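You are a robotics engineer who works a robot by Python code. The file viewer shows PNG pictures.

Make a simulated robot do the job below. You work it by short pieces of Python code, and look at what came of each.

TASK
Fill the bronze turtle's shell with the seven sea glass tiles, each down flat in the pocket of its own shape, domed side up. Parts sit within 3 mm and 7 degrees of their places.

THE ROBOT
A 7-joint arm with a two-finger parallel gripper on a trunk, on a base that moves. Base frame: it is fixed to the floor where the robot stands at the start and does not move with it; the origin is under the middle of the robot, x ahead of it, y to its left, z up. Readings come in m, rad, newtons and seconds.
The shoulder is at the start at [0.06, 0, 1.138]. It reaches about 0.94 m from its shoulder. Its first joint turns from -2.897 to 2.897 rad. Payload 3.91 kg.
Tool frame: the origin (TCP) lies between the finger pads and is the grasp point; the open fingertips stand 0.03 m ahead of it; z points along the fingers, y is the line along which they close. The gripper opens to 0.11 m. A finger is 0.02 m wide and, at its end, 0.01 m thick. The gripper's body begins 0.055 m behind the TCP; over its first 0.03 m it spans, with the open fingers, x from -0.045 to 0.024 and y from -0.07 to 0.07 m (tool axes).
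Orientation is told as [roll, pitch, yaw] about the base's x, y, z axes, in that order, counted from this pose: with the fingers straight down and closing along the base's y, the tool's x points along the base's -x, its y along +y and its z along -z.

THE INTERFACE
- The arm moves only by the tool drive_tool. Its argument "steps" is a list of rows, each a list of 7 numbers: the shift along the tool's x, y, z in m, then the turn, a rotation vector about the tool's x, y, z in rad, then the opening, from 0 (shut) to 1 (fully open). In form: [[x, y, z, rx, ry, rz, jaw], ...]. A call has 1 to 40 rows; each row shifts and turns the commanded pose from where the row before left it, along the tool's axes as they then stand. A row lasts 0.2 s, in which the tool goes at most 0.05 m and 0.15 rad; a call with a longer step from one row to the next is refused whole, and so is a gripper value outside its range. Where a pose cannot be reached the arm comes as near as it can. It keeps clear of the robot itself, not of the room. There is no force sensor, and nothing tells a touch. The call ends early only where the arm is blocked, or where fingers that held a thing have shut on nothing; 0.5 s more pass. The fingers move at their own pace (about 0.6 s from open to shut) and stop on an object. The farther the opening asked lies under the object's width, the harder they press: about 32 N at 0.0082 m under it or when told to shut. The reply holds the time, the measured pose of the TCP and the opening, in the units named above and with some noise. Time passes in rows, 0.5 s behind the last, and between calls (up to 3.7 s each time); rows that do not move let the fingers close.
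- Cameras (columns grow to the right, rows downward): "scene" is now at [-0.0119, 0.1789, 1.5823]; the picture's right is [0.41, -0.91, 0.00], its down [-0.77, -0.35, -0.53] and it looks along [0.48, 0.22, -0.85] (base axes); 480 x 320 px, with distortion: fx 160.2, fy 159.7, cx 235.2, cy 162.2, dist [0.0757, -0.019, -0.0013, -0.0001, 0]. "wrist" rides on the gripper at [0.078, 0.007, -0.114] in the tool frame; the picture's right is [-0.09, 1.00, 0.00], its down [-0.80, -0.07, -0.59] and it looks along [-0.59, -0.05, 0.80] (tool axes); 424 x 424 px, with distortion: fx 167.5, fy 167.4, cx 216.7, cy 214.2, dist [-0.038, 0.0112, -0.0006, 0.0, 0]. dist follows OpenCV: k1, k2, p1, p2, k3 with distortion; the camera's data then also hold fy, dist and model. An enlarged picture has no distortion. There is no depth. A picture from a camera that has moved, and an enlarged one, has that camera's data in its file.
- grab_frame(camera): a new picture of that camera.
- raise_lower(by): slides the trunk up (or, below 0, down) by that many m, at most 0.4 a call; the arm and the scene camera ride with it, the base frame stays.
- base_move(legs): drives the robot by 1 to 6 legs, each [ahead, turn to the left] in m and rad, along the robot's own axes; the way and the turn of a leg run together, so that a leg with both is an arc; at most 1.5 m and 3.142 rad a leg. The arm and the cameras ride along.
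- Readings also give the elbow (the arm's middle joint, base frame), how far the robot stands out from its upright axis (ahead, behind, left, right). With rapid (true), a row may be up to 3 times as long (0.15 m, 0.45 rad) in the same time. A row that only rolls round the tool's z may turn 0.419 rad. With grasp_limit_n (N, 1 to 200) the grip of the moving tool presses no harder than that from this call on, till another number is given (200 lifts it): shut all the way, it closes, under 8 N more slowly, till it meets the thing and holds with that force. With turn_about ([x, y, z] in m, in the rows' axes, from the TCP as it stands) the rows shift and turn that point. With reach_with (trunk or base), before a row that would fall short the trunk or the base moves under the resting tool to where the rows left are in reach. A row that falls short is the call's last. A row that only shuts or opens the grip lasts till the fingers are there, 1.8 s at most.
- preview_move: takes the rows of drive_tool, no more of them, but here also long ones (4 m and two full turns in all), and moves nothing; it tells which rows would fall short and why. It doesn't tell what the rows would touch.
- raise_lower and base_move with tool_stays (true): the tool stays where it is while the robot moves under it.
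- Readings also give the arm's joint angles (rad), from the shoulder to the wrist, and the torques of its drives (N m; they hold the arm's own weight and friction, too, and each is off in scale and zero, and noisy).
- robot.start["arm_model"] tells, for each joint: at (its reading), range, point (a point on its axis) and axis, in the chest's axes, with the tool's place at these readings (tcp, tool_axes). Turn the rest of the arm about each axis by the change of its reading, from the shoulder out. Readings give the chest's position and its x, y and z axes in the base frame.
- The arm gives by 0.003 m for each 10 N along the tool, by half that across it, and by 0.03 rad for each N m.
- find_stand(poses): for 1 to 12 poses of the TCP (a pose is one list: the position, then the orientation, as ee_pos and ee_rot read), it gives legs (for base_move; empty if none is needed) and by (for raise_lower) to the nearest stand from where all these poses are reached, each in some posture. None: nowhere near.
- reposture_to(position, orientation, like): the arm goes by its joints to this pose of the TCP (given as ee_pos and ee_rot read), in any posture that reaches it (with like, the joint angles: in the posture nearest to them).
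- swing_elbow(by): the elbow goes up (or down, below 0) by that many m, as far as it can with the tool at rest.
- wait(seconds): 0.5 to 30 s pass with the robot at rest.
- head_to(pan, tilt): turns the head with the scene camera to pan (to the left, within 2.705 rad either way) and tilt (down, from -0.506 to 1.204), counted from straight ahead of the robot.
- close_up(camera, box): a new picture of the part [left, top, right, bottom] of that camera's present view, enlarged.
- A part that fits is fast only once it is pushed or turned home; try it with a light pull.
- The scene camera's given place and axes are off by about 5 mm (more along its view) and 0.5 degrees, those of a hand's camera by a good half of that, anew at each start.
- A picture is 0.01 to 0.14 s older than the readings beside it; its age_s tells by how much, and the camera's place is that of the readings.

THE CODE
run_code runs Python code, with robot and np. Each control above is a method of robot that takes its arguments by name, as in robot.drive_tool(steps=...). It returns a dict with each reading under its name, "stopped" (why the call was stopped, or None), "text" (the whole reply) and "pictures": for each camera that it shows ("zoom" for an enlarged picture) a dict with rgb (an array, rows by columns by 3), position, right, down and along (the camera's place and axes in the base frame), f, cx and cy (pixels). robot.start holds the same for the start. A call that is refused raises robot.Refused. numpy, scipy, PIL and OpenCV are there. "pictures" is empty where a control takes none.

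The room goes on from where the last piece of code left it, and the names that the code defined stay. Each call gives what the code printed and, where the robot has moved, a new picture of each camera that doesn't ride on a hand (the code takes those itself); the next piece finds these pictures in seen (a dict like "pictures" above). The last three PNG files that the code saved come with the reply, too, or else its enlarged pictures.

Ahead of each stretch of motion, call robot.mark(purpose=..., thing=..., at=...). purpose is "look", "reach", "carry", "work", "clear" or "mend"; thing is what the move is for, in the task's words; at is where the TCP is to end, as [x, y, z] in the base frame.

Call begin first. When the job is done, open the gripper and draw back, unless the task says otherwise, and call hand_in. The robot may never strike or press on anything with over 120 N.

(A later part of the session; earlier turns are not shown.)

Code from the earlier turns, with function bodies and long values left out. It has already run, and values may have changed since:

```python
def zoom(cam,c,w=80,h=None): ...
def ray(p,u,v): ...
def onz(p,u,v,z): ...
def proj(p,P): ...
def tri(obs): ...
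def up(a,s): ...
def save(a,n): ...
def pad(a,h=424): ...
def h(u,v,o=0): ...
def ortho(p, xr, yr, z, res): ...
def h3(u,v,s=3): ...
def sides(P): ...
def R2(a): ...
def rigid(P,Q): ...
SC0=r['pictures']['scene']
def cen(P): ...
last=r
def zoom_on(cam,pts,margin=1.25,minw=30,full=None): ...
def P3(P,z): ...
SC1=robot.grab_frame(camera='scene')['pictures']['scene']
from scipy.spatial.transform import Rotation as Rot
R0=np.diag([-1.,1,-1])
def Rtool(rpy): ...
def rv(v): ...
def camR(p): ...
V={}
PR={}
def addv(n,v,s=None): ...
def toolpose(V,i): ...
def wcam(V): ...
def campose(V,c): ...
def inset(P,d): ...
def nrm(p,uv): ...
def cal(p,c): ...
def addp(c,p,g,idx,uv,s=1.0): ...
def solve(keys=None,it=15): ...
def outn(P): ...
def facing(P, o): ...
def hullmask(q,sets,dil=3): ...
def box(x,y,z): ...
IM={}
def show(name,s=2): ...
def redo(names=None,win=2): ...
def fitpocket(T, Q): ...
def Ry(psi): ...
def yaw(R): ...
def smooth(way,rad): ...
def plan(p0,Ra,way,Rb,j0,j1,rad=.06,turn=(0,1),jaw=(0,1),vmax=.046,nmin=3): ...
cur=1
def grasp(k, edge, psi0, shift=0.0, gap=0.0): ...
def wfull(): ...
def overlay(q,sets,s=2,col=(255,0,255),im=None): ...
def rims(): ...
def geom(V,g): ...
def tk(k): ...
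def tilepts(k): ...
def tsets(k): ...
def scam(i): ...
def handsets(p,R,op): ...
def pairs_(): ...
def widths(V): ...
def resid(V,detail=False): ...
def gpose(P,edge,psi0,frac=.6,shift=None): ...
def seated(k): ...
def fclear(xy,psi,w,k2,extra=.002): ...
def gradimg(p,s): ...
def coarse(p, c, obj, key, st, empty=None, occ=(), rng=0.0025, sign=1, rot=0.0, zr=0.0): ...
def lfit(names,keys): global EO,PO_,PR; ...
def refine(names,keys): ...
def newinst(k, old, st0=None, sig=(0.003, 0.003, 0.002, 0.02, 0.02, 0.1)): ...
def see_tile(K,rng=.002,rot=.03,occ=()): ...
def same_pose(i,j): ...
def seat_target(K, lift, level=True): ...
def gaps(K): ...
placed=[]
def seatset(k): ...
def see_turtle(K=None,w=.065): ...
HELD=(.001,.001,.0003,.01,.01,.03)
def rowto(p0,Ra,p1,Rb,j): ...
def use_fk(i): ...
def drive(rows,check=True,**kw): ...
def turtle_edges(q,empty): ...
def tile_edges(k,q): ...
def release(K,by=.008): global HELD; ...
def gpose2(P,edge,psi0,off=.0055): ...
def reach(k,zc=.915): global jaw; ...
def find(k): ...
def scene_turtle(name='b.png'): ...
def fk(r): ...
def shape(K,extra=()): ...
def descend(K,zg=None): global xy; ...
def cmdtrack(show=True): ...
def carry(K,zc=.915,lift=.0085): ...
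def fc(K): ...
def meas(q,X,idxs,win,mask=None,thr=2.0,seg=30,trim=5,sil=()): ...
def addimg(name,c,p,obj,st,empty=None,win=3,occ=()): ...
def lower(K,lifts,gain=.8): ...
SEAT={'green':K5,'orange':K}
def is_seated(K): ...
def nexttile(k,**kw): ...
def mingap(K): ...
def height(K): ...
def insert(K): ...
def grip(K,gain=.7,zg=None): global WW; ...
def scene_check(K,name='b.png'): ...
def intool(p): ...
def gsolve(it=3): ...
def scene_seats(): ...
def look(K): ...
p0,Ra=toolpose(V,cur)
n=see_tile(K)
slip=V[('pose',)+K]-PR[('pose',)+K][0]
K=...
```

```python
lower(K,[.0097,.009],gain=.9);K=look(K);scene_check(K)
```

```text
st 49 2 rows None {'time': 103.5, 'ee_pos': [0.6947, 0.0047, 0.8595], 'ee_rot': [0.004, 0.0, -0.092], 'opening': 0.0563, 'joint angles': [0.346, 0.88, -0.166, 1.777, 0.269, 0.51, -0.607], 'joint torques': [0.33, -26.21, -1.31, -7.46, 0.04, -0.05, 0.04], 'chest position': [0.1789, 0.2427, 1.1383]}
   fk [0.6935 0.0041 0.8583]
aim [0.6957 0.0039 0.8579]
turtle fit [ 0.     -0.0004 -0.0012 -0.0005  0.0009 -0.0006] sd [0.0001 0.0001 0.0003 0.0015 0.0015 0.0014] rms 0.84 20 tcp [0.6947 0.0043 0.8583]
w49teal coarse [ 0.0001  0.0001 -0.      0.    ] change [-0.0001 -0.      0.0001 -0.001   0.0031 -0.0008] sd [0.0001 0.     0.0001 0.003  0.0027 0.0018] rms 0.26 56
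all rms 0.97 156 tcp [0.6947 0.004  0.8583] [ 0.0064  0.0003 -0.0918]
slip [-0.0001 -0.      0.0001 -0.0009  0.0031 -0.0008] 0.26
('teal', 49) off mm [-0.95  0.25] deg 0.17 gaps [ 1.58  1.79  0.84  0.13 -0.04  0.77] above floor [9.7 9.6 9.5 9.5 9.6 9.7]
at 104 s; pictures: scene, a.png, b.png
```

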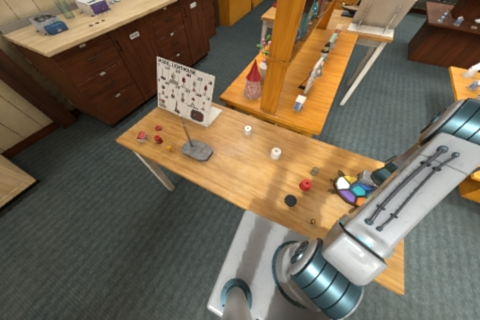

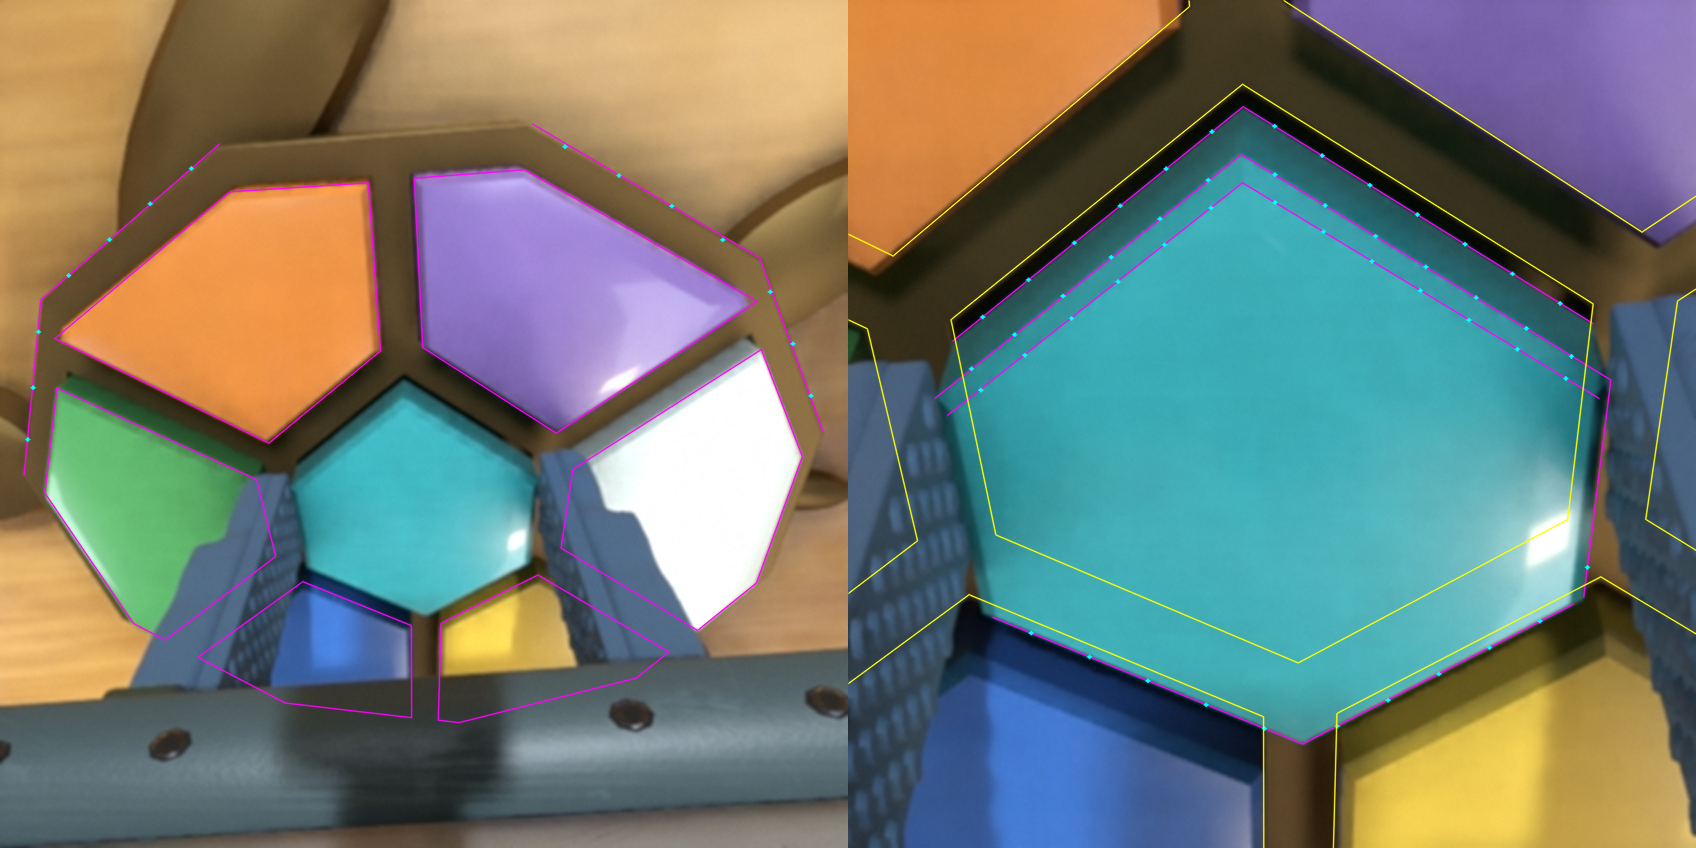

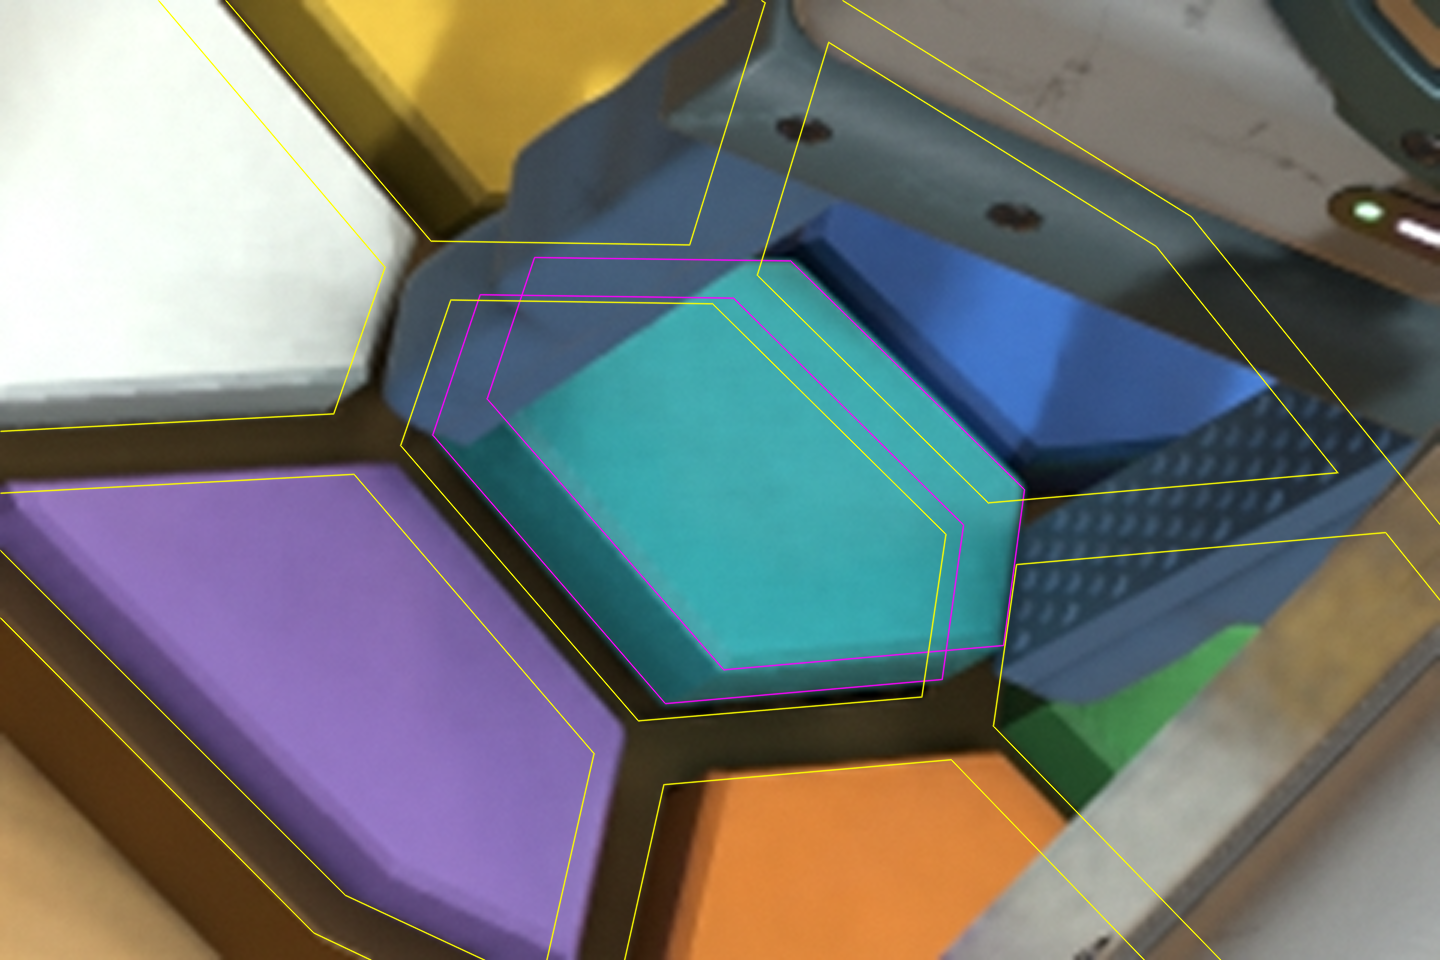

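```python
lower(K,[.0085,.0073,.0066],gain=.9);K=look(K);scene_check(K)
```

```text
st 50 3 rows None {'time': 104.5, 'ee_pos': [0.6958, 0.0047, 0.8573], 'ee_rot': [0.003, 0.0, -0.102], 'opening': 0.0563, 'joint angles': [0.346, 0.885, -0.166, 1.773, 0.272, 0.508, -0.6], 'joint torques': [0.79, -26.29, -1.48, -6.85, 0.02, 0.01, -0.07], 'chest position': [0.179, 0.2427, 1.1383]}
   fk [0.6945 0.0038 0.8565]
aim [0.6956 0.0038 0.8553]
turtle fit [-0.0005 -0.0003 -0.0008  0.0003  0.0003 -0.0001] sd [0.0001 0.0001 0.0003 0.0015 0.0015 0.0014] rms 0.71 20 tcp [0.6953 0.0044 0.8565]
w50teal coarse [ 0.0001  0.0001 -0.      0.    ] change [-0.     -0.     -0.0001 -0.0004  0.0007 -0.0003] sd [0.0001 0.     0.0001 0.003  0.0027 0.0019] rms 0.26 56
all rms 0.96 156 tcp [0.6953 0.004  0.856 ] [ 0.0063 -0.0001 -0.1006]
slip [-0.     -0.     -0.0001 -0.0004  0.0007 -0.0003] 0.26
('teal', 50) off mm [-0.35  0.11] deg -0.35 gaps [1.01 1.2  0.79 0.6  0.4  0.72] above floor [7.3 7.2 7.1 7.1 7.3 7.4]
at 105 s; pictures: scene, a.png, b.png
```

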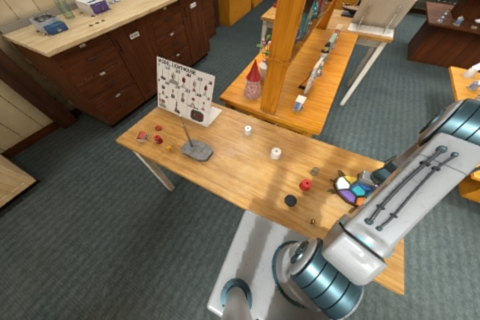

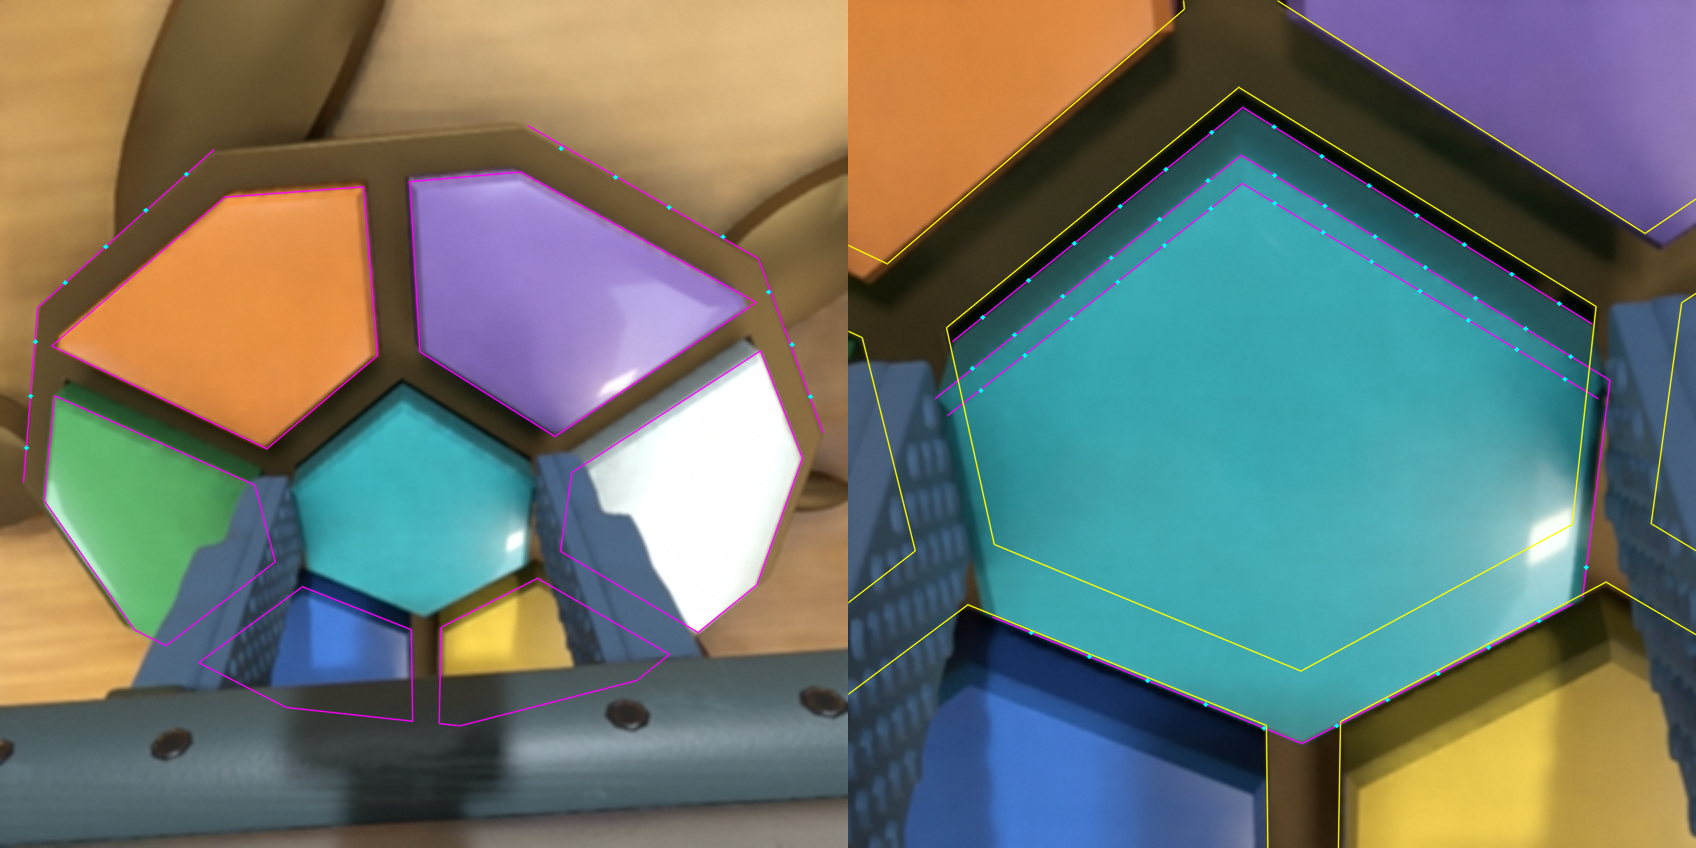

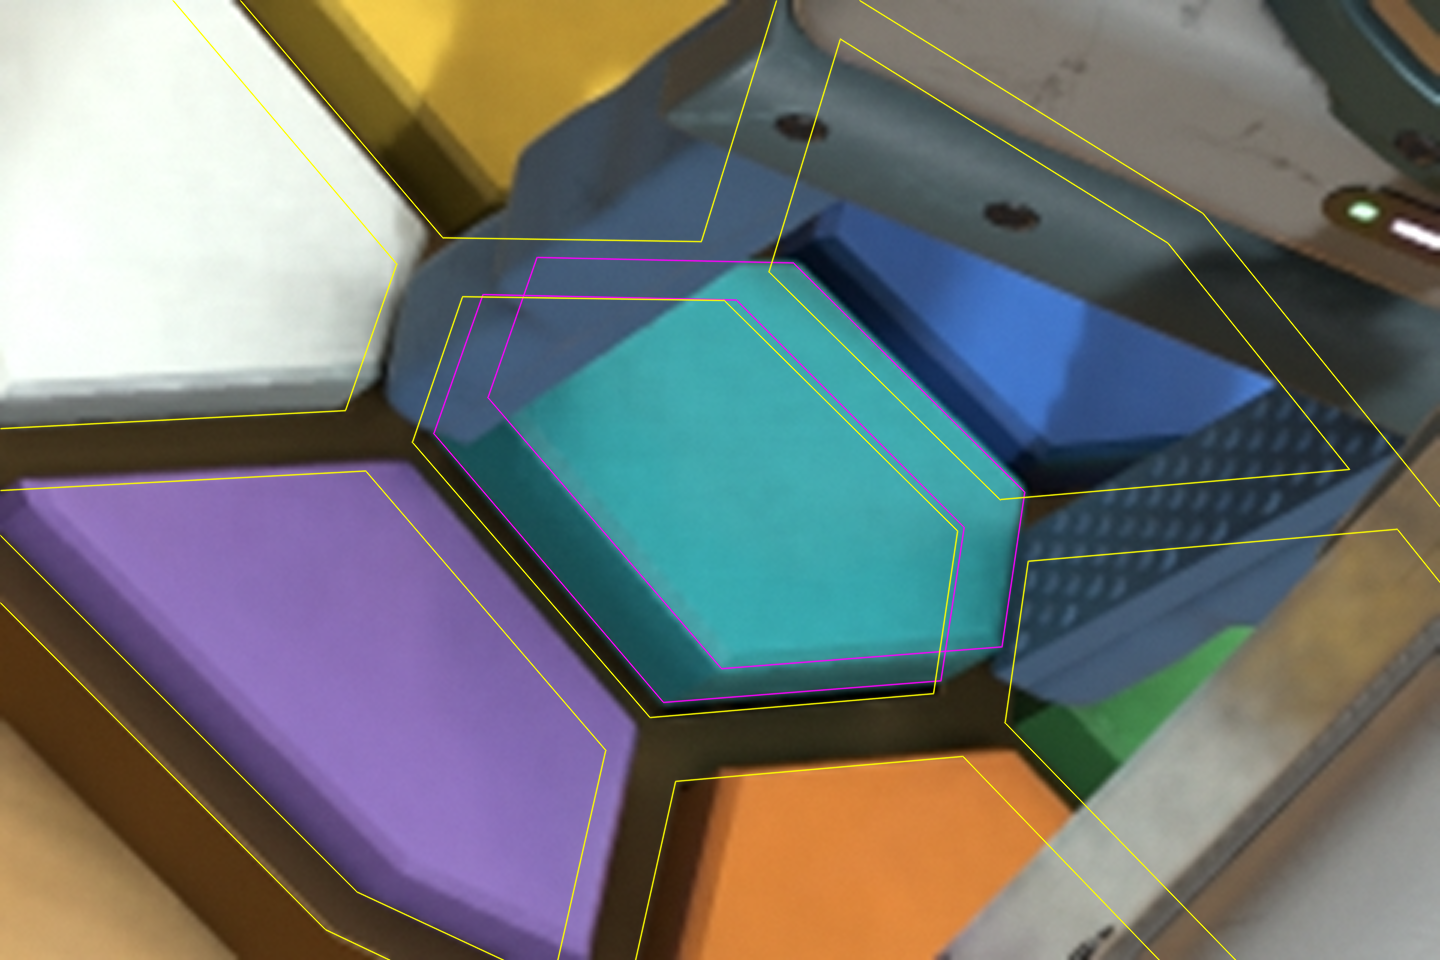

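```python
robot.mark(purpose="clear",thing="teal sea glass tile",at=[float(x) for x in toolpose(V,cur)[0]])
drive([[0,0,0,0,0,0,(last['opening']+.0042)/.11]],check=False)
Kh=K;f=wfull();z=zoom_on('wrist',tilepts(K),1.6,full=f);save(up(z['rgb'],2),'a.png')
z=zoom_on('scene',tilepts(K),full=cal(SC1,('s',1)),minw=40);save(up(z['rgb'],3),'b.png')
```

```text
st 51 1 rows None {'time': 105.4, 'ee_pos': [0.6959, 0.0046, 0.857], 'ee_rot': [0.003, 0.0, -0.102], 'opening': 0.0608, 'joint angles': [0.346, 0.885, -0.166, 1.772, 0.272, 0.508, -0.6], 'joint torques': [0.47, -26.02, -1.52, -6.87, 0.07, 0.04, -0.01], 'chest position': [0.179, 0.2428, 1.1383]}
   fk [0.695  0.0036 0.8567]
at 105 s; pictures: scene, a.png, b.png
```

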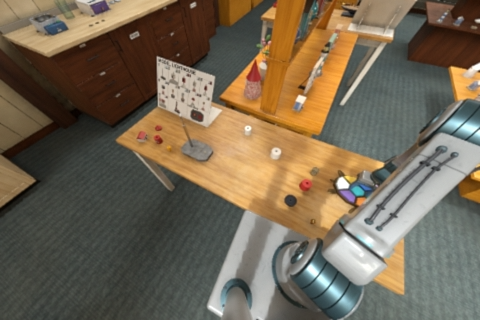

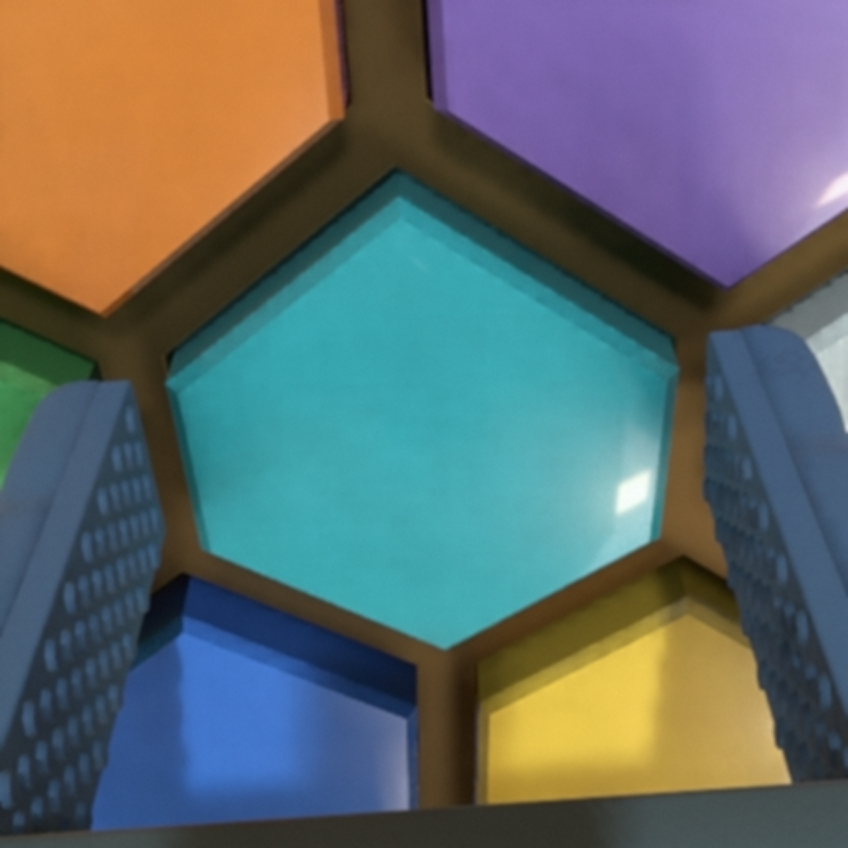

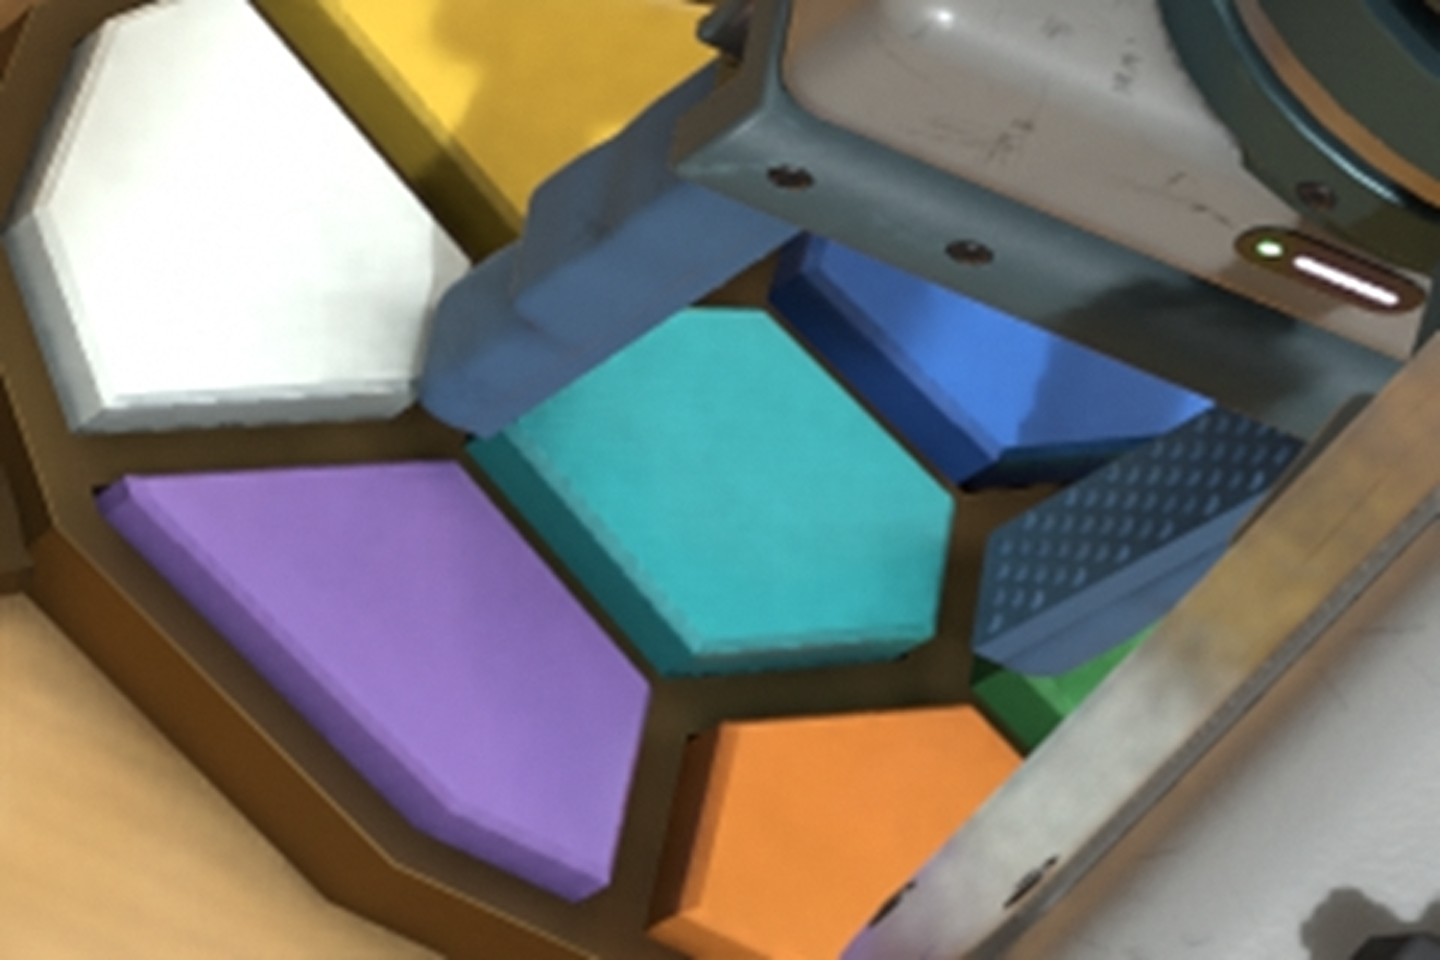

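```python
addv(('pose','teal','x'),V[('pose',)+Kh]-[0,0,.006,0,0,0]);Kx=('teal','x')
same_pose(cur,50);tn=see_turtle(Kx);names=list(tn);f=wfull()
for k in placed:
    z=zoom_on('wrist',tilepts(SEAT[k]),full=f);nn='w%dside%s'%(cur,k);addimg(nn,('w',cur),z,SEAT[k],cur,occ=[tilepts(Kx)]);names.append(nn)
print(refine(names,[('t',cur)])[1:],toolpose(V,cur)[0])
K=newinst('teal',Kx,sig=(.002,.002,.003,.06,.06,.05));V.pop(('pose',)+Kx);n=see_tile(K);gaps(K)
c=('s',44);z=zoom_on('scene',tilepts(K),full=cal(SC1,c),minw=28);addimg('s51teal',c,z,K,cur);print(refine([n,'s51teal'],[('pose',)+K]));gaps(K)
save(np.hstack([show(n),pad(show('s51teal'),848)]),'a.png')
```

```text
turtle fit [-0.0004 -0.0002 -0.0005  0.0002 -0.0001 -0.0001] sd [0.0001 0.0001 0.0003 0.0015 0.0015 0.0014] rms 0.72 21 tcp [0.6955 0.0044 0.8565]
(np.float64(0.9339883176809055), 159) [0.6954 0.0039 0.8558]
w51teal coarse [ 0.0001  0.0001 -0.      0.    ] change [ 0.      0.0001  0.0002 -0.0045  0.0044  0.    ] sd [0.0001 0.0001 0.0002 0.0031 0.0044 0.0021] rms 0.33 48
('teal', 51) off mm [-0.34  0.18] deg -0.34 gaps [0.98 1.24 0.85 0.63 0.36 0.65] above floor [1.3 1.3 1.4 1.5 1.6 1.4]
(array([0.0001, 0.    , 0.0001, 0.0028, 0.003 , 0.0021]), np.float64(0.6994713387919453), 61)
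('teal', 51) off mm [-0.5   0.22] deg -0.35 gaps [1.1  1.39 0.88 0.51 0.22 0.64] above floor [1.5 1.4 1.6 1.8 2.  1.7]
at 105 s; pictures: a.png
```

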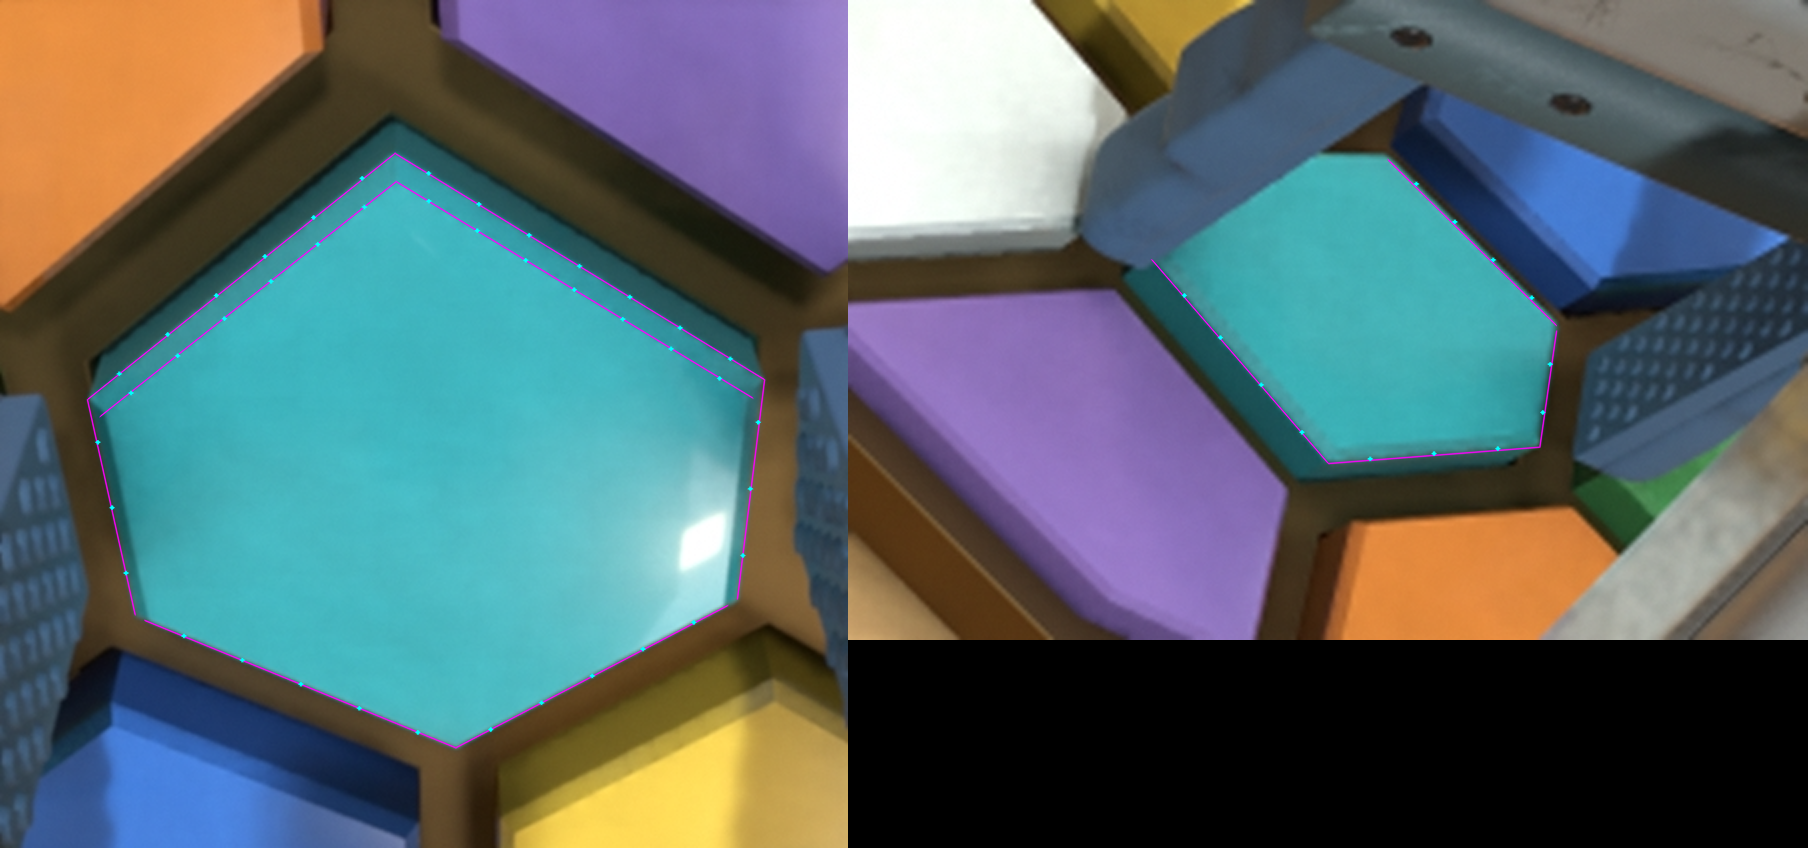

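```python
SEAT['teal']=K;placed.append('teal')
p0,Ra=toolpose(V,cur);end=[.60,-.02,1.02]
robot.mark(purpose="clear",thing="bronze turtle",at=end)
drive(plan(p0,Ra,[[*p0[:2],.94],end],Ra,last['opening']/.11,1,jaw=(.35,.9)))
names=see_turtle();f=wfull()
for k in placed:
    z=zoom_on('wrist',tilepts(SEAT[k]),full=f,minw=50);nn='w%dside%s'%(cur,k);addimg(nn,('w',cur),z,SEAT[k],cur);names.append(nn)
print(refine(names,[('t',cur)])[1:])
sn=scene_seats();gsolve(2)
for k in placed: gaps(SEAT[k])
save(up(zoom_on('wrist',geom(V,('out',)),1.3,full=f)['rgb'],2),'a.png');scene_turtle('b.png')
now=cal(zoom('scene',(262,165),300),('s',1))
save(np.vstack([ortho(p,(0.36,0.96),(-0.25,1.4),0.8,0.0012) for p in (cal(SC0,('s',0)),now)]),'c.png')
```

```text
st 52 7 rows None {'time': 107.2, 'ee_pos': [0.6006, -0.0184, 1.0207], 'ee_rot': [0.003, -0.001, -0.102], 'opening': 0.1098, 'joint angles': [0.382, 0.442, -0.283, 2.016, 0.19, 0.71, -0.696], 'joint torques': [0.6, -19.16, -1.05, -8.67, 0.08, 0.12, 0.01], 'chest position': [0.1773, 0.2428, 1.1386]}
   fk [ 0.5997 -0.0189  1.0194]
turtle fit [-0.0005 -0.0002 -0.0008  0.001   0.      0.0016] sd [0.0003 0.0003 0.0005 0.0013 0.0013 0.0014] rms 0.61 22 tcp [ 0.6001 -0.0186  1.0199]
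(np.float64(0.8605805748689332), 232)
1315.9 1279.8 ('green', 8) off mm [ 0.33 -0.14] deg 0.22 gaps [0.44 0.53 0.47 0.79 1.03 0.94] above floor [1.1 0.9 0.9 0.9 1.  1.1]
('orange', 15) off mm [-0.5   0.33] deg -0.61 gaps [ 0.87  1.22 -0.04  0.28  0.26] above floor [1.2 1.1 1.  1.1 1.2]
('yellow', 21) off mm [ 0.49 -0.54] deg -0.07 gaps [0.9  0.21 0.29 0.39 1.01 1.58] above floor [1.2 1.2 1.  0.9 0.9 1. ]
('white', 29) off mm [ 0.23 -0.23] deg 0.09 gaps [0.99 0.72 0.44 0.61 0.85 1.08] above floor [1.1 0.9 0.9 1.1 1.2 1.2]
('purple', 36) off mm [-0.8   0.27] deg 0.33 gaps [ 1.45  1.4   0.91  0.04 -0.28] above floor [1.5 1.  0.9 1.1 1.3]
('blue', 43) off mm [0.78 0.55] deg 0.1 gaps [0.27 0.58 1.73 0.97 0.05] above floor [1.1 1.  1.  1.  1.1]
('teal', 51) off mm [-0.24  0.17] deg -0.4 gaps [0.82 1.07 0.84 0.64 0.39 0.62] above floor [1.1 1.1 1.2 1.2 1.2 1.1]
at 107 s; pictures: scene, a.png, b.png, c.png
```

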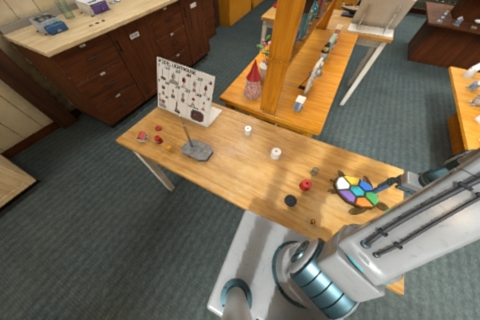

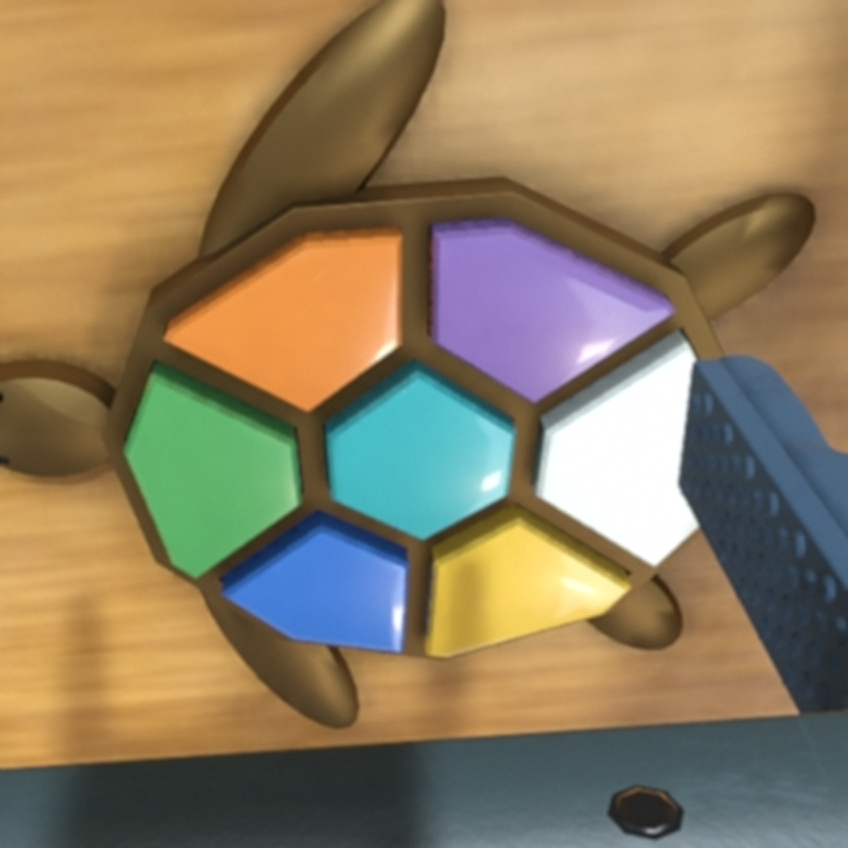

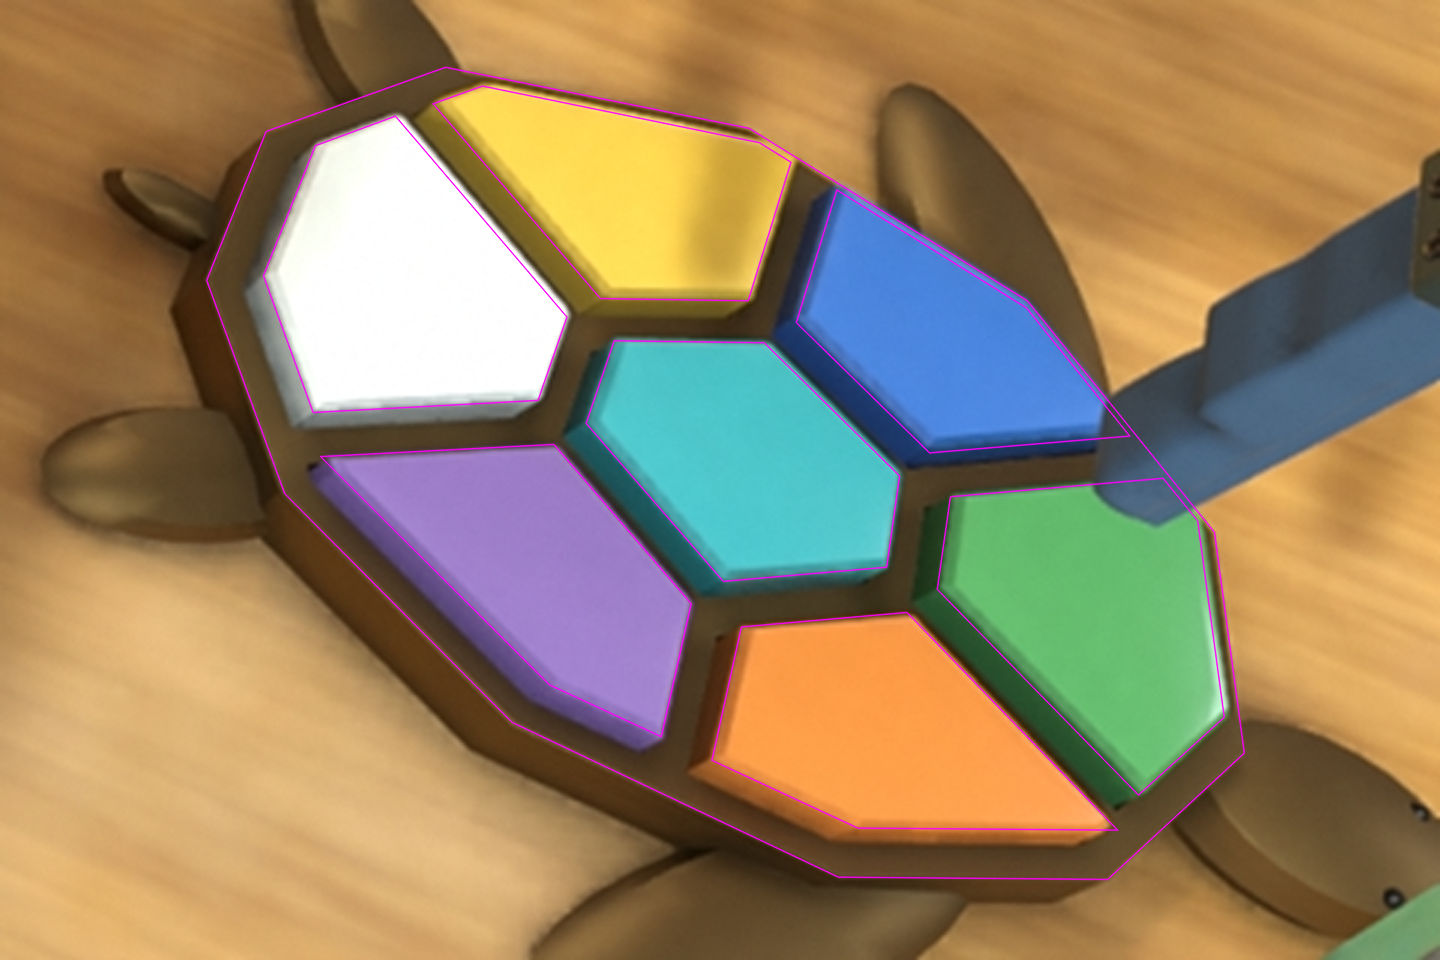

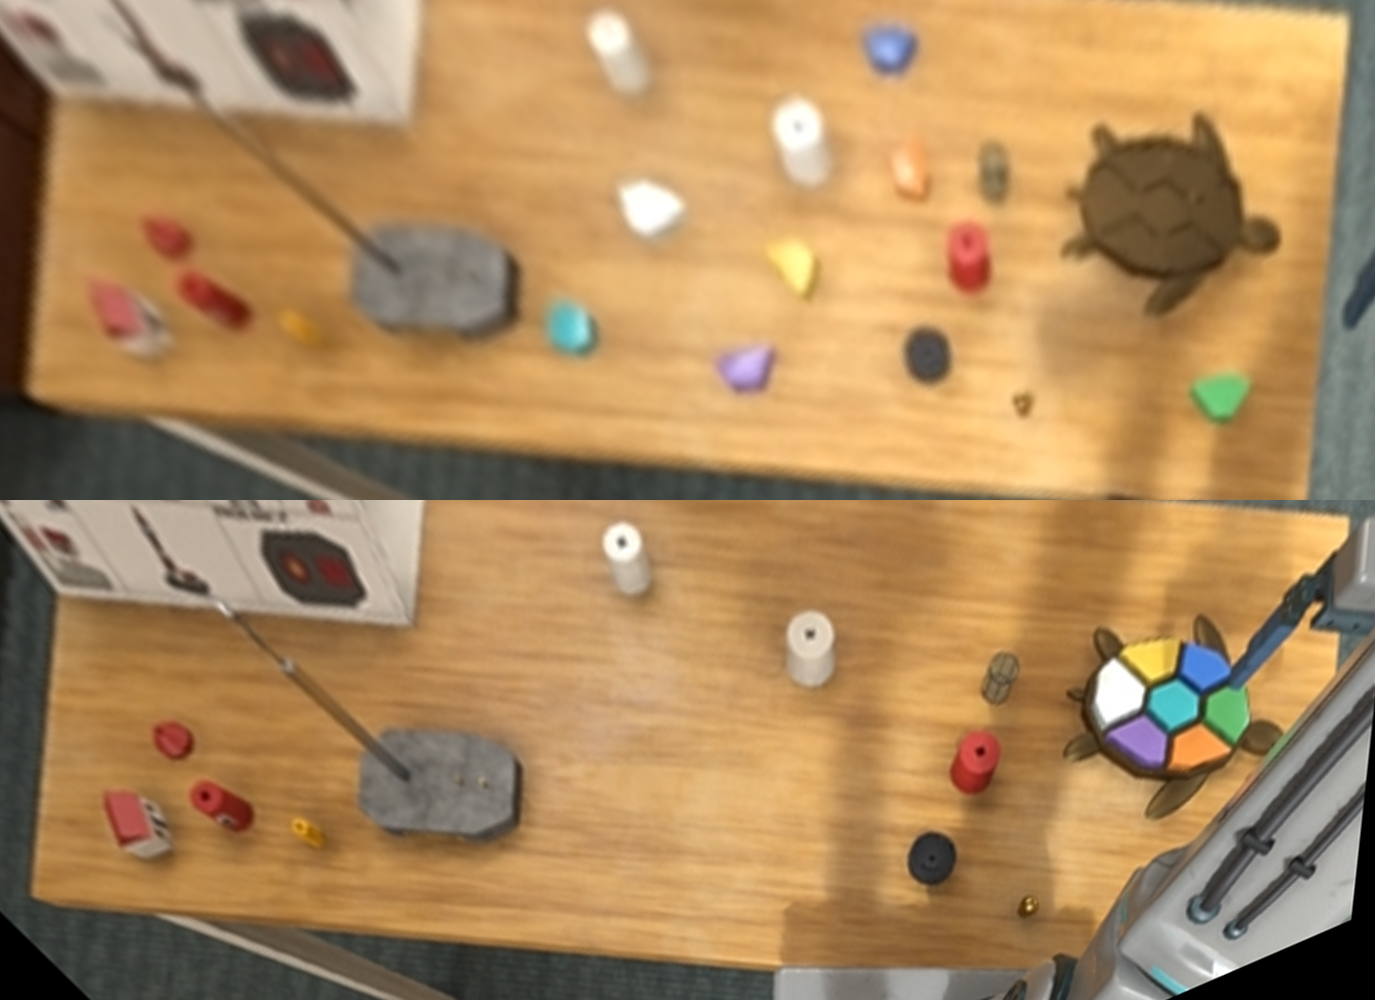

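Request:
hand_in()

```text
Handed in.
```

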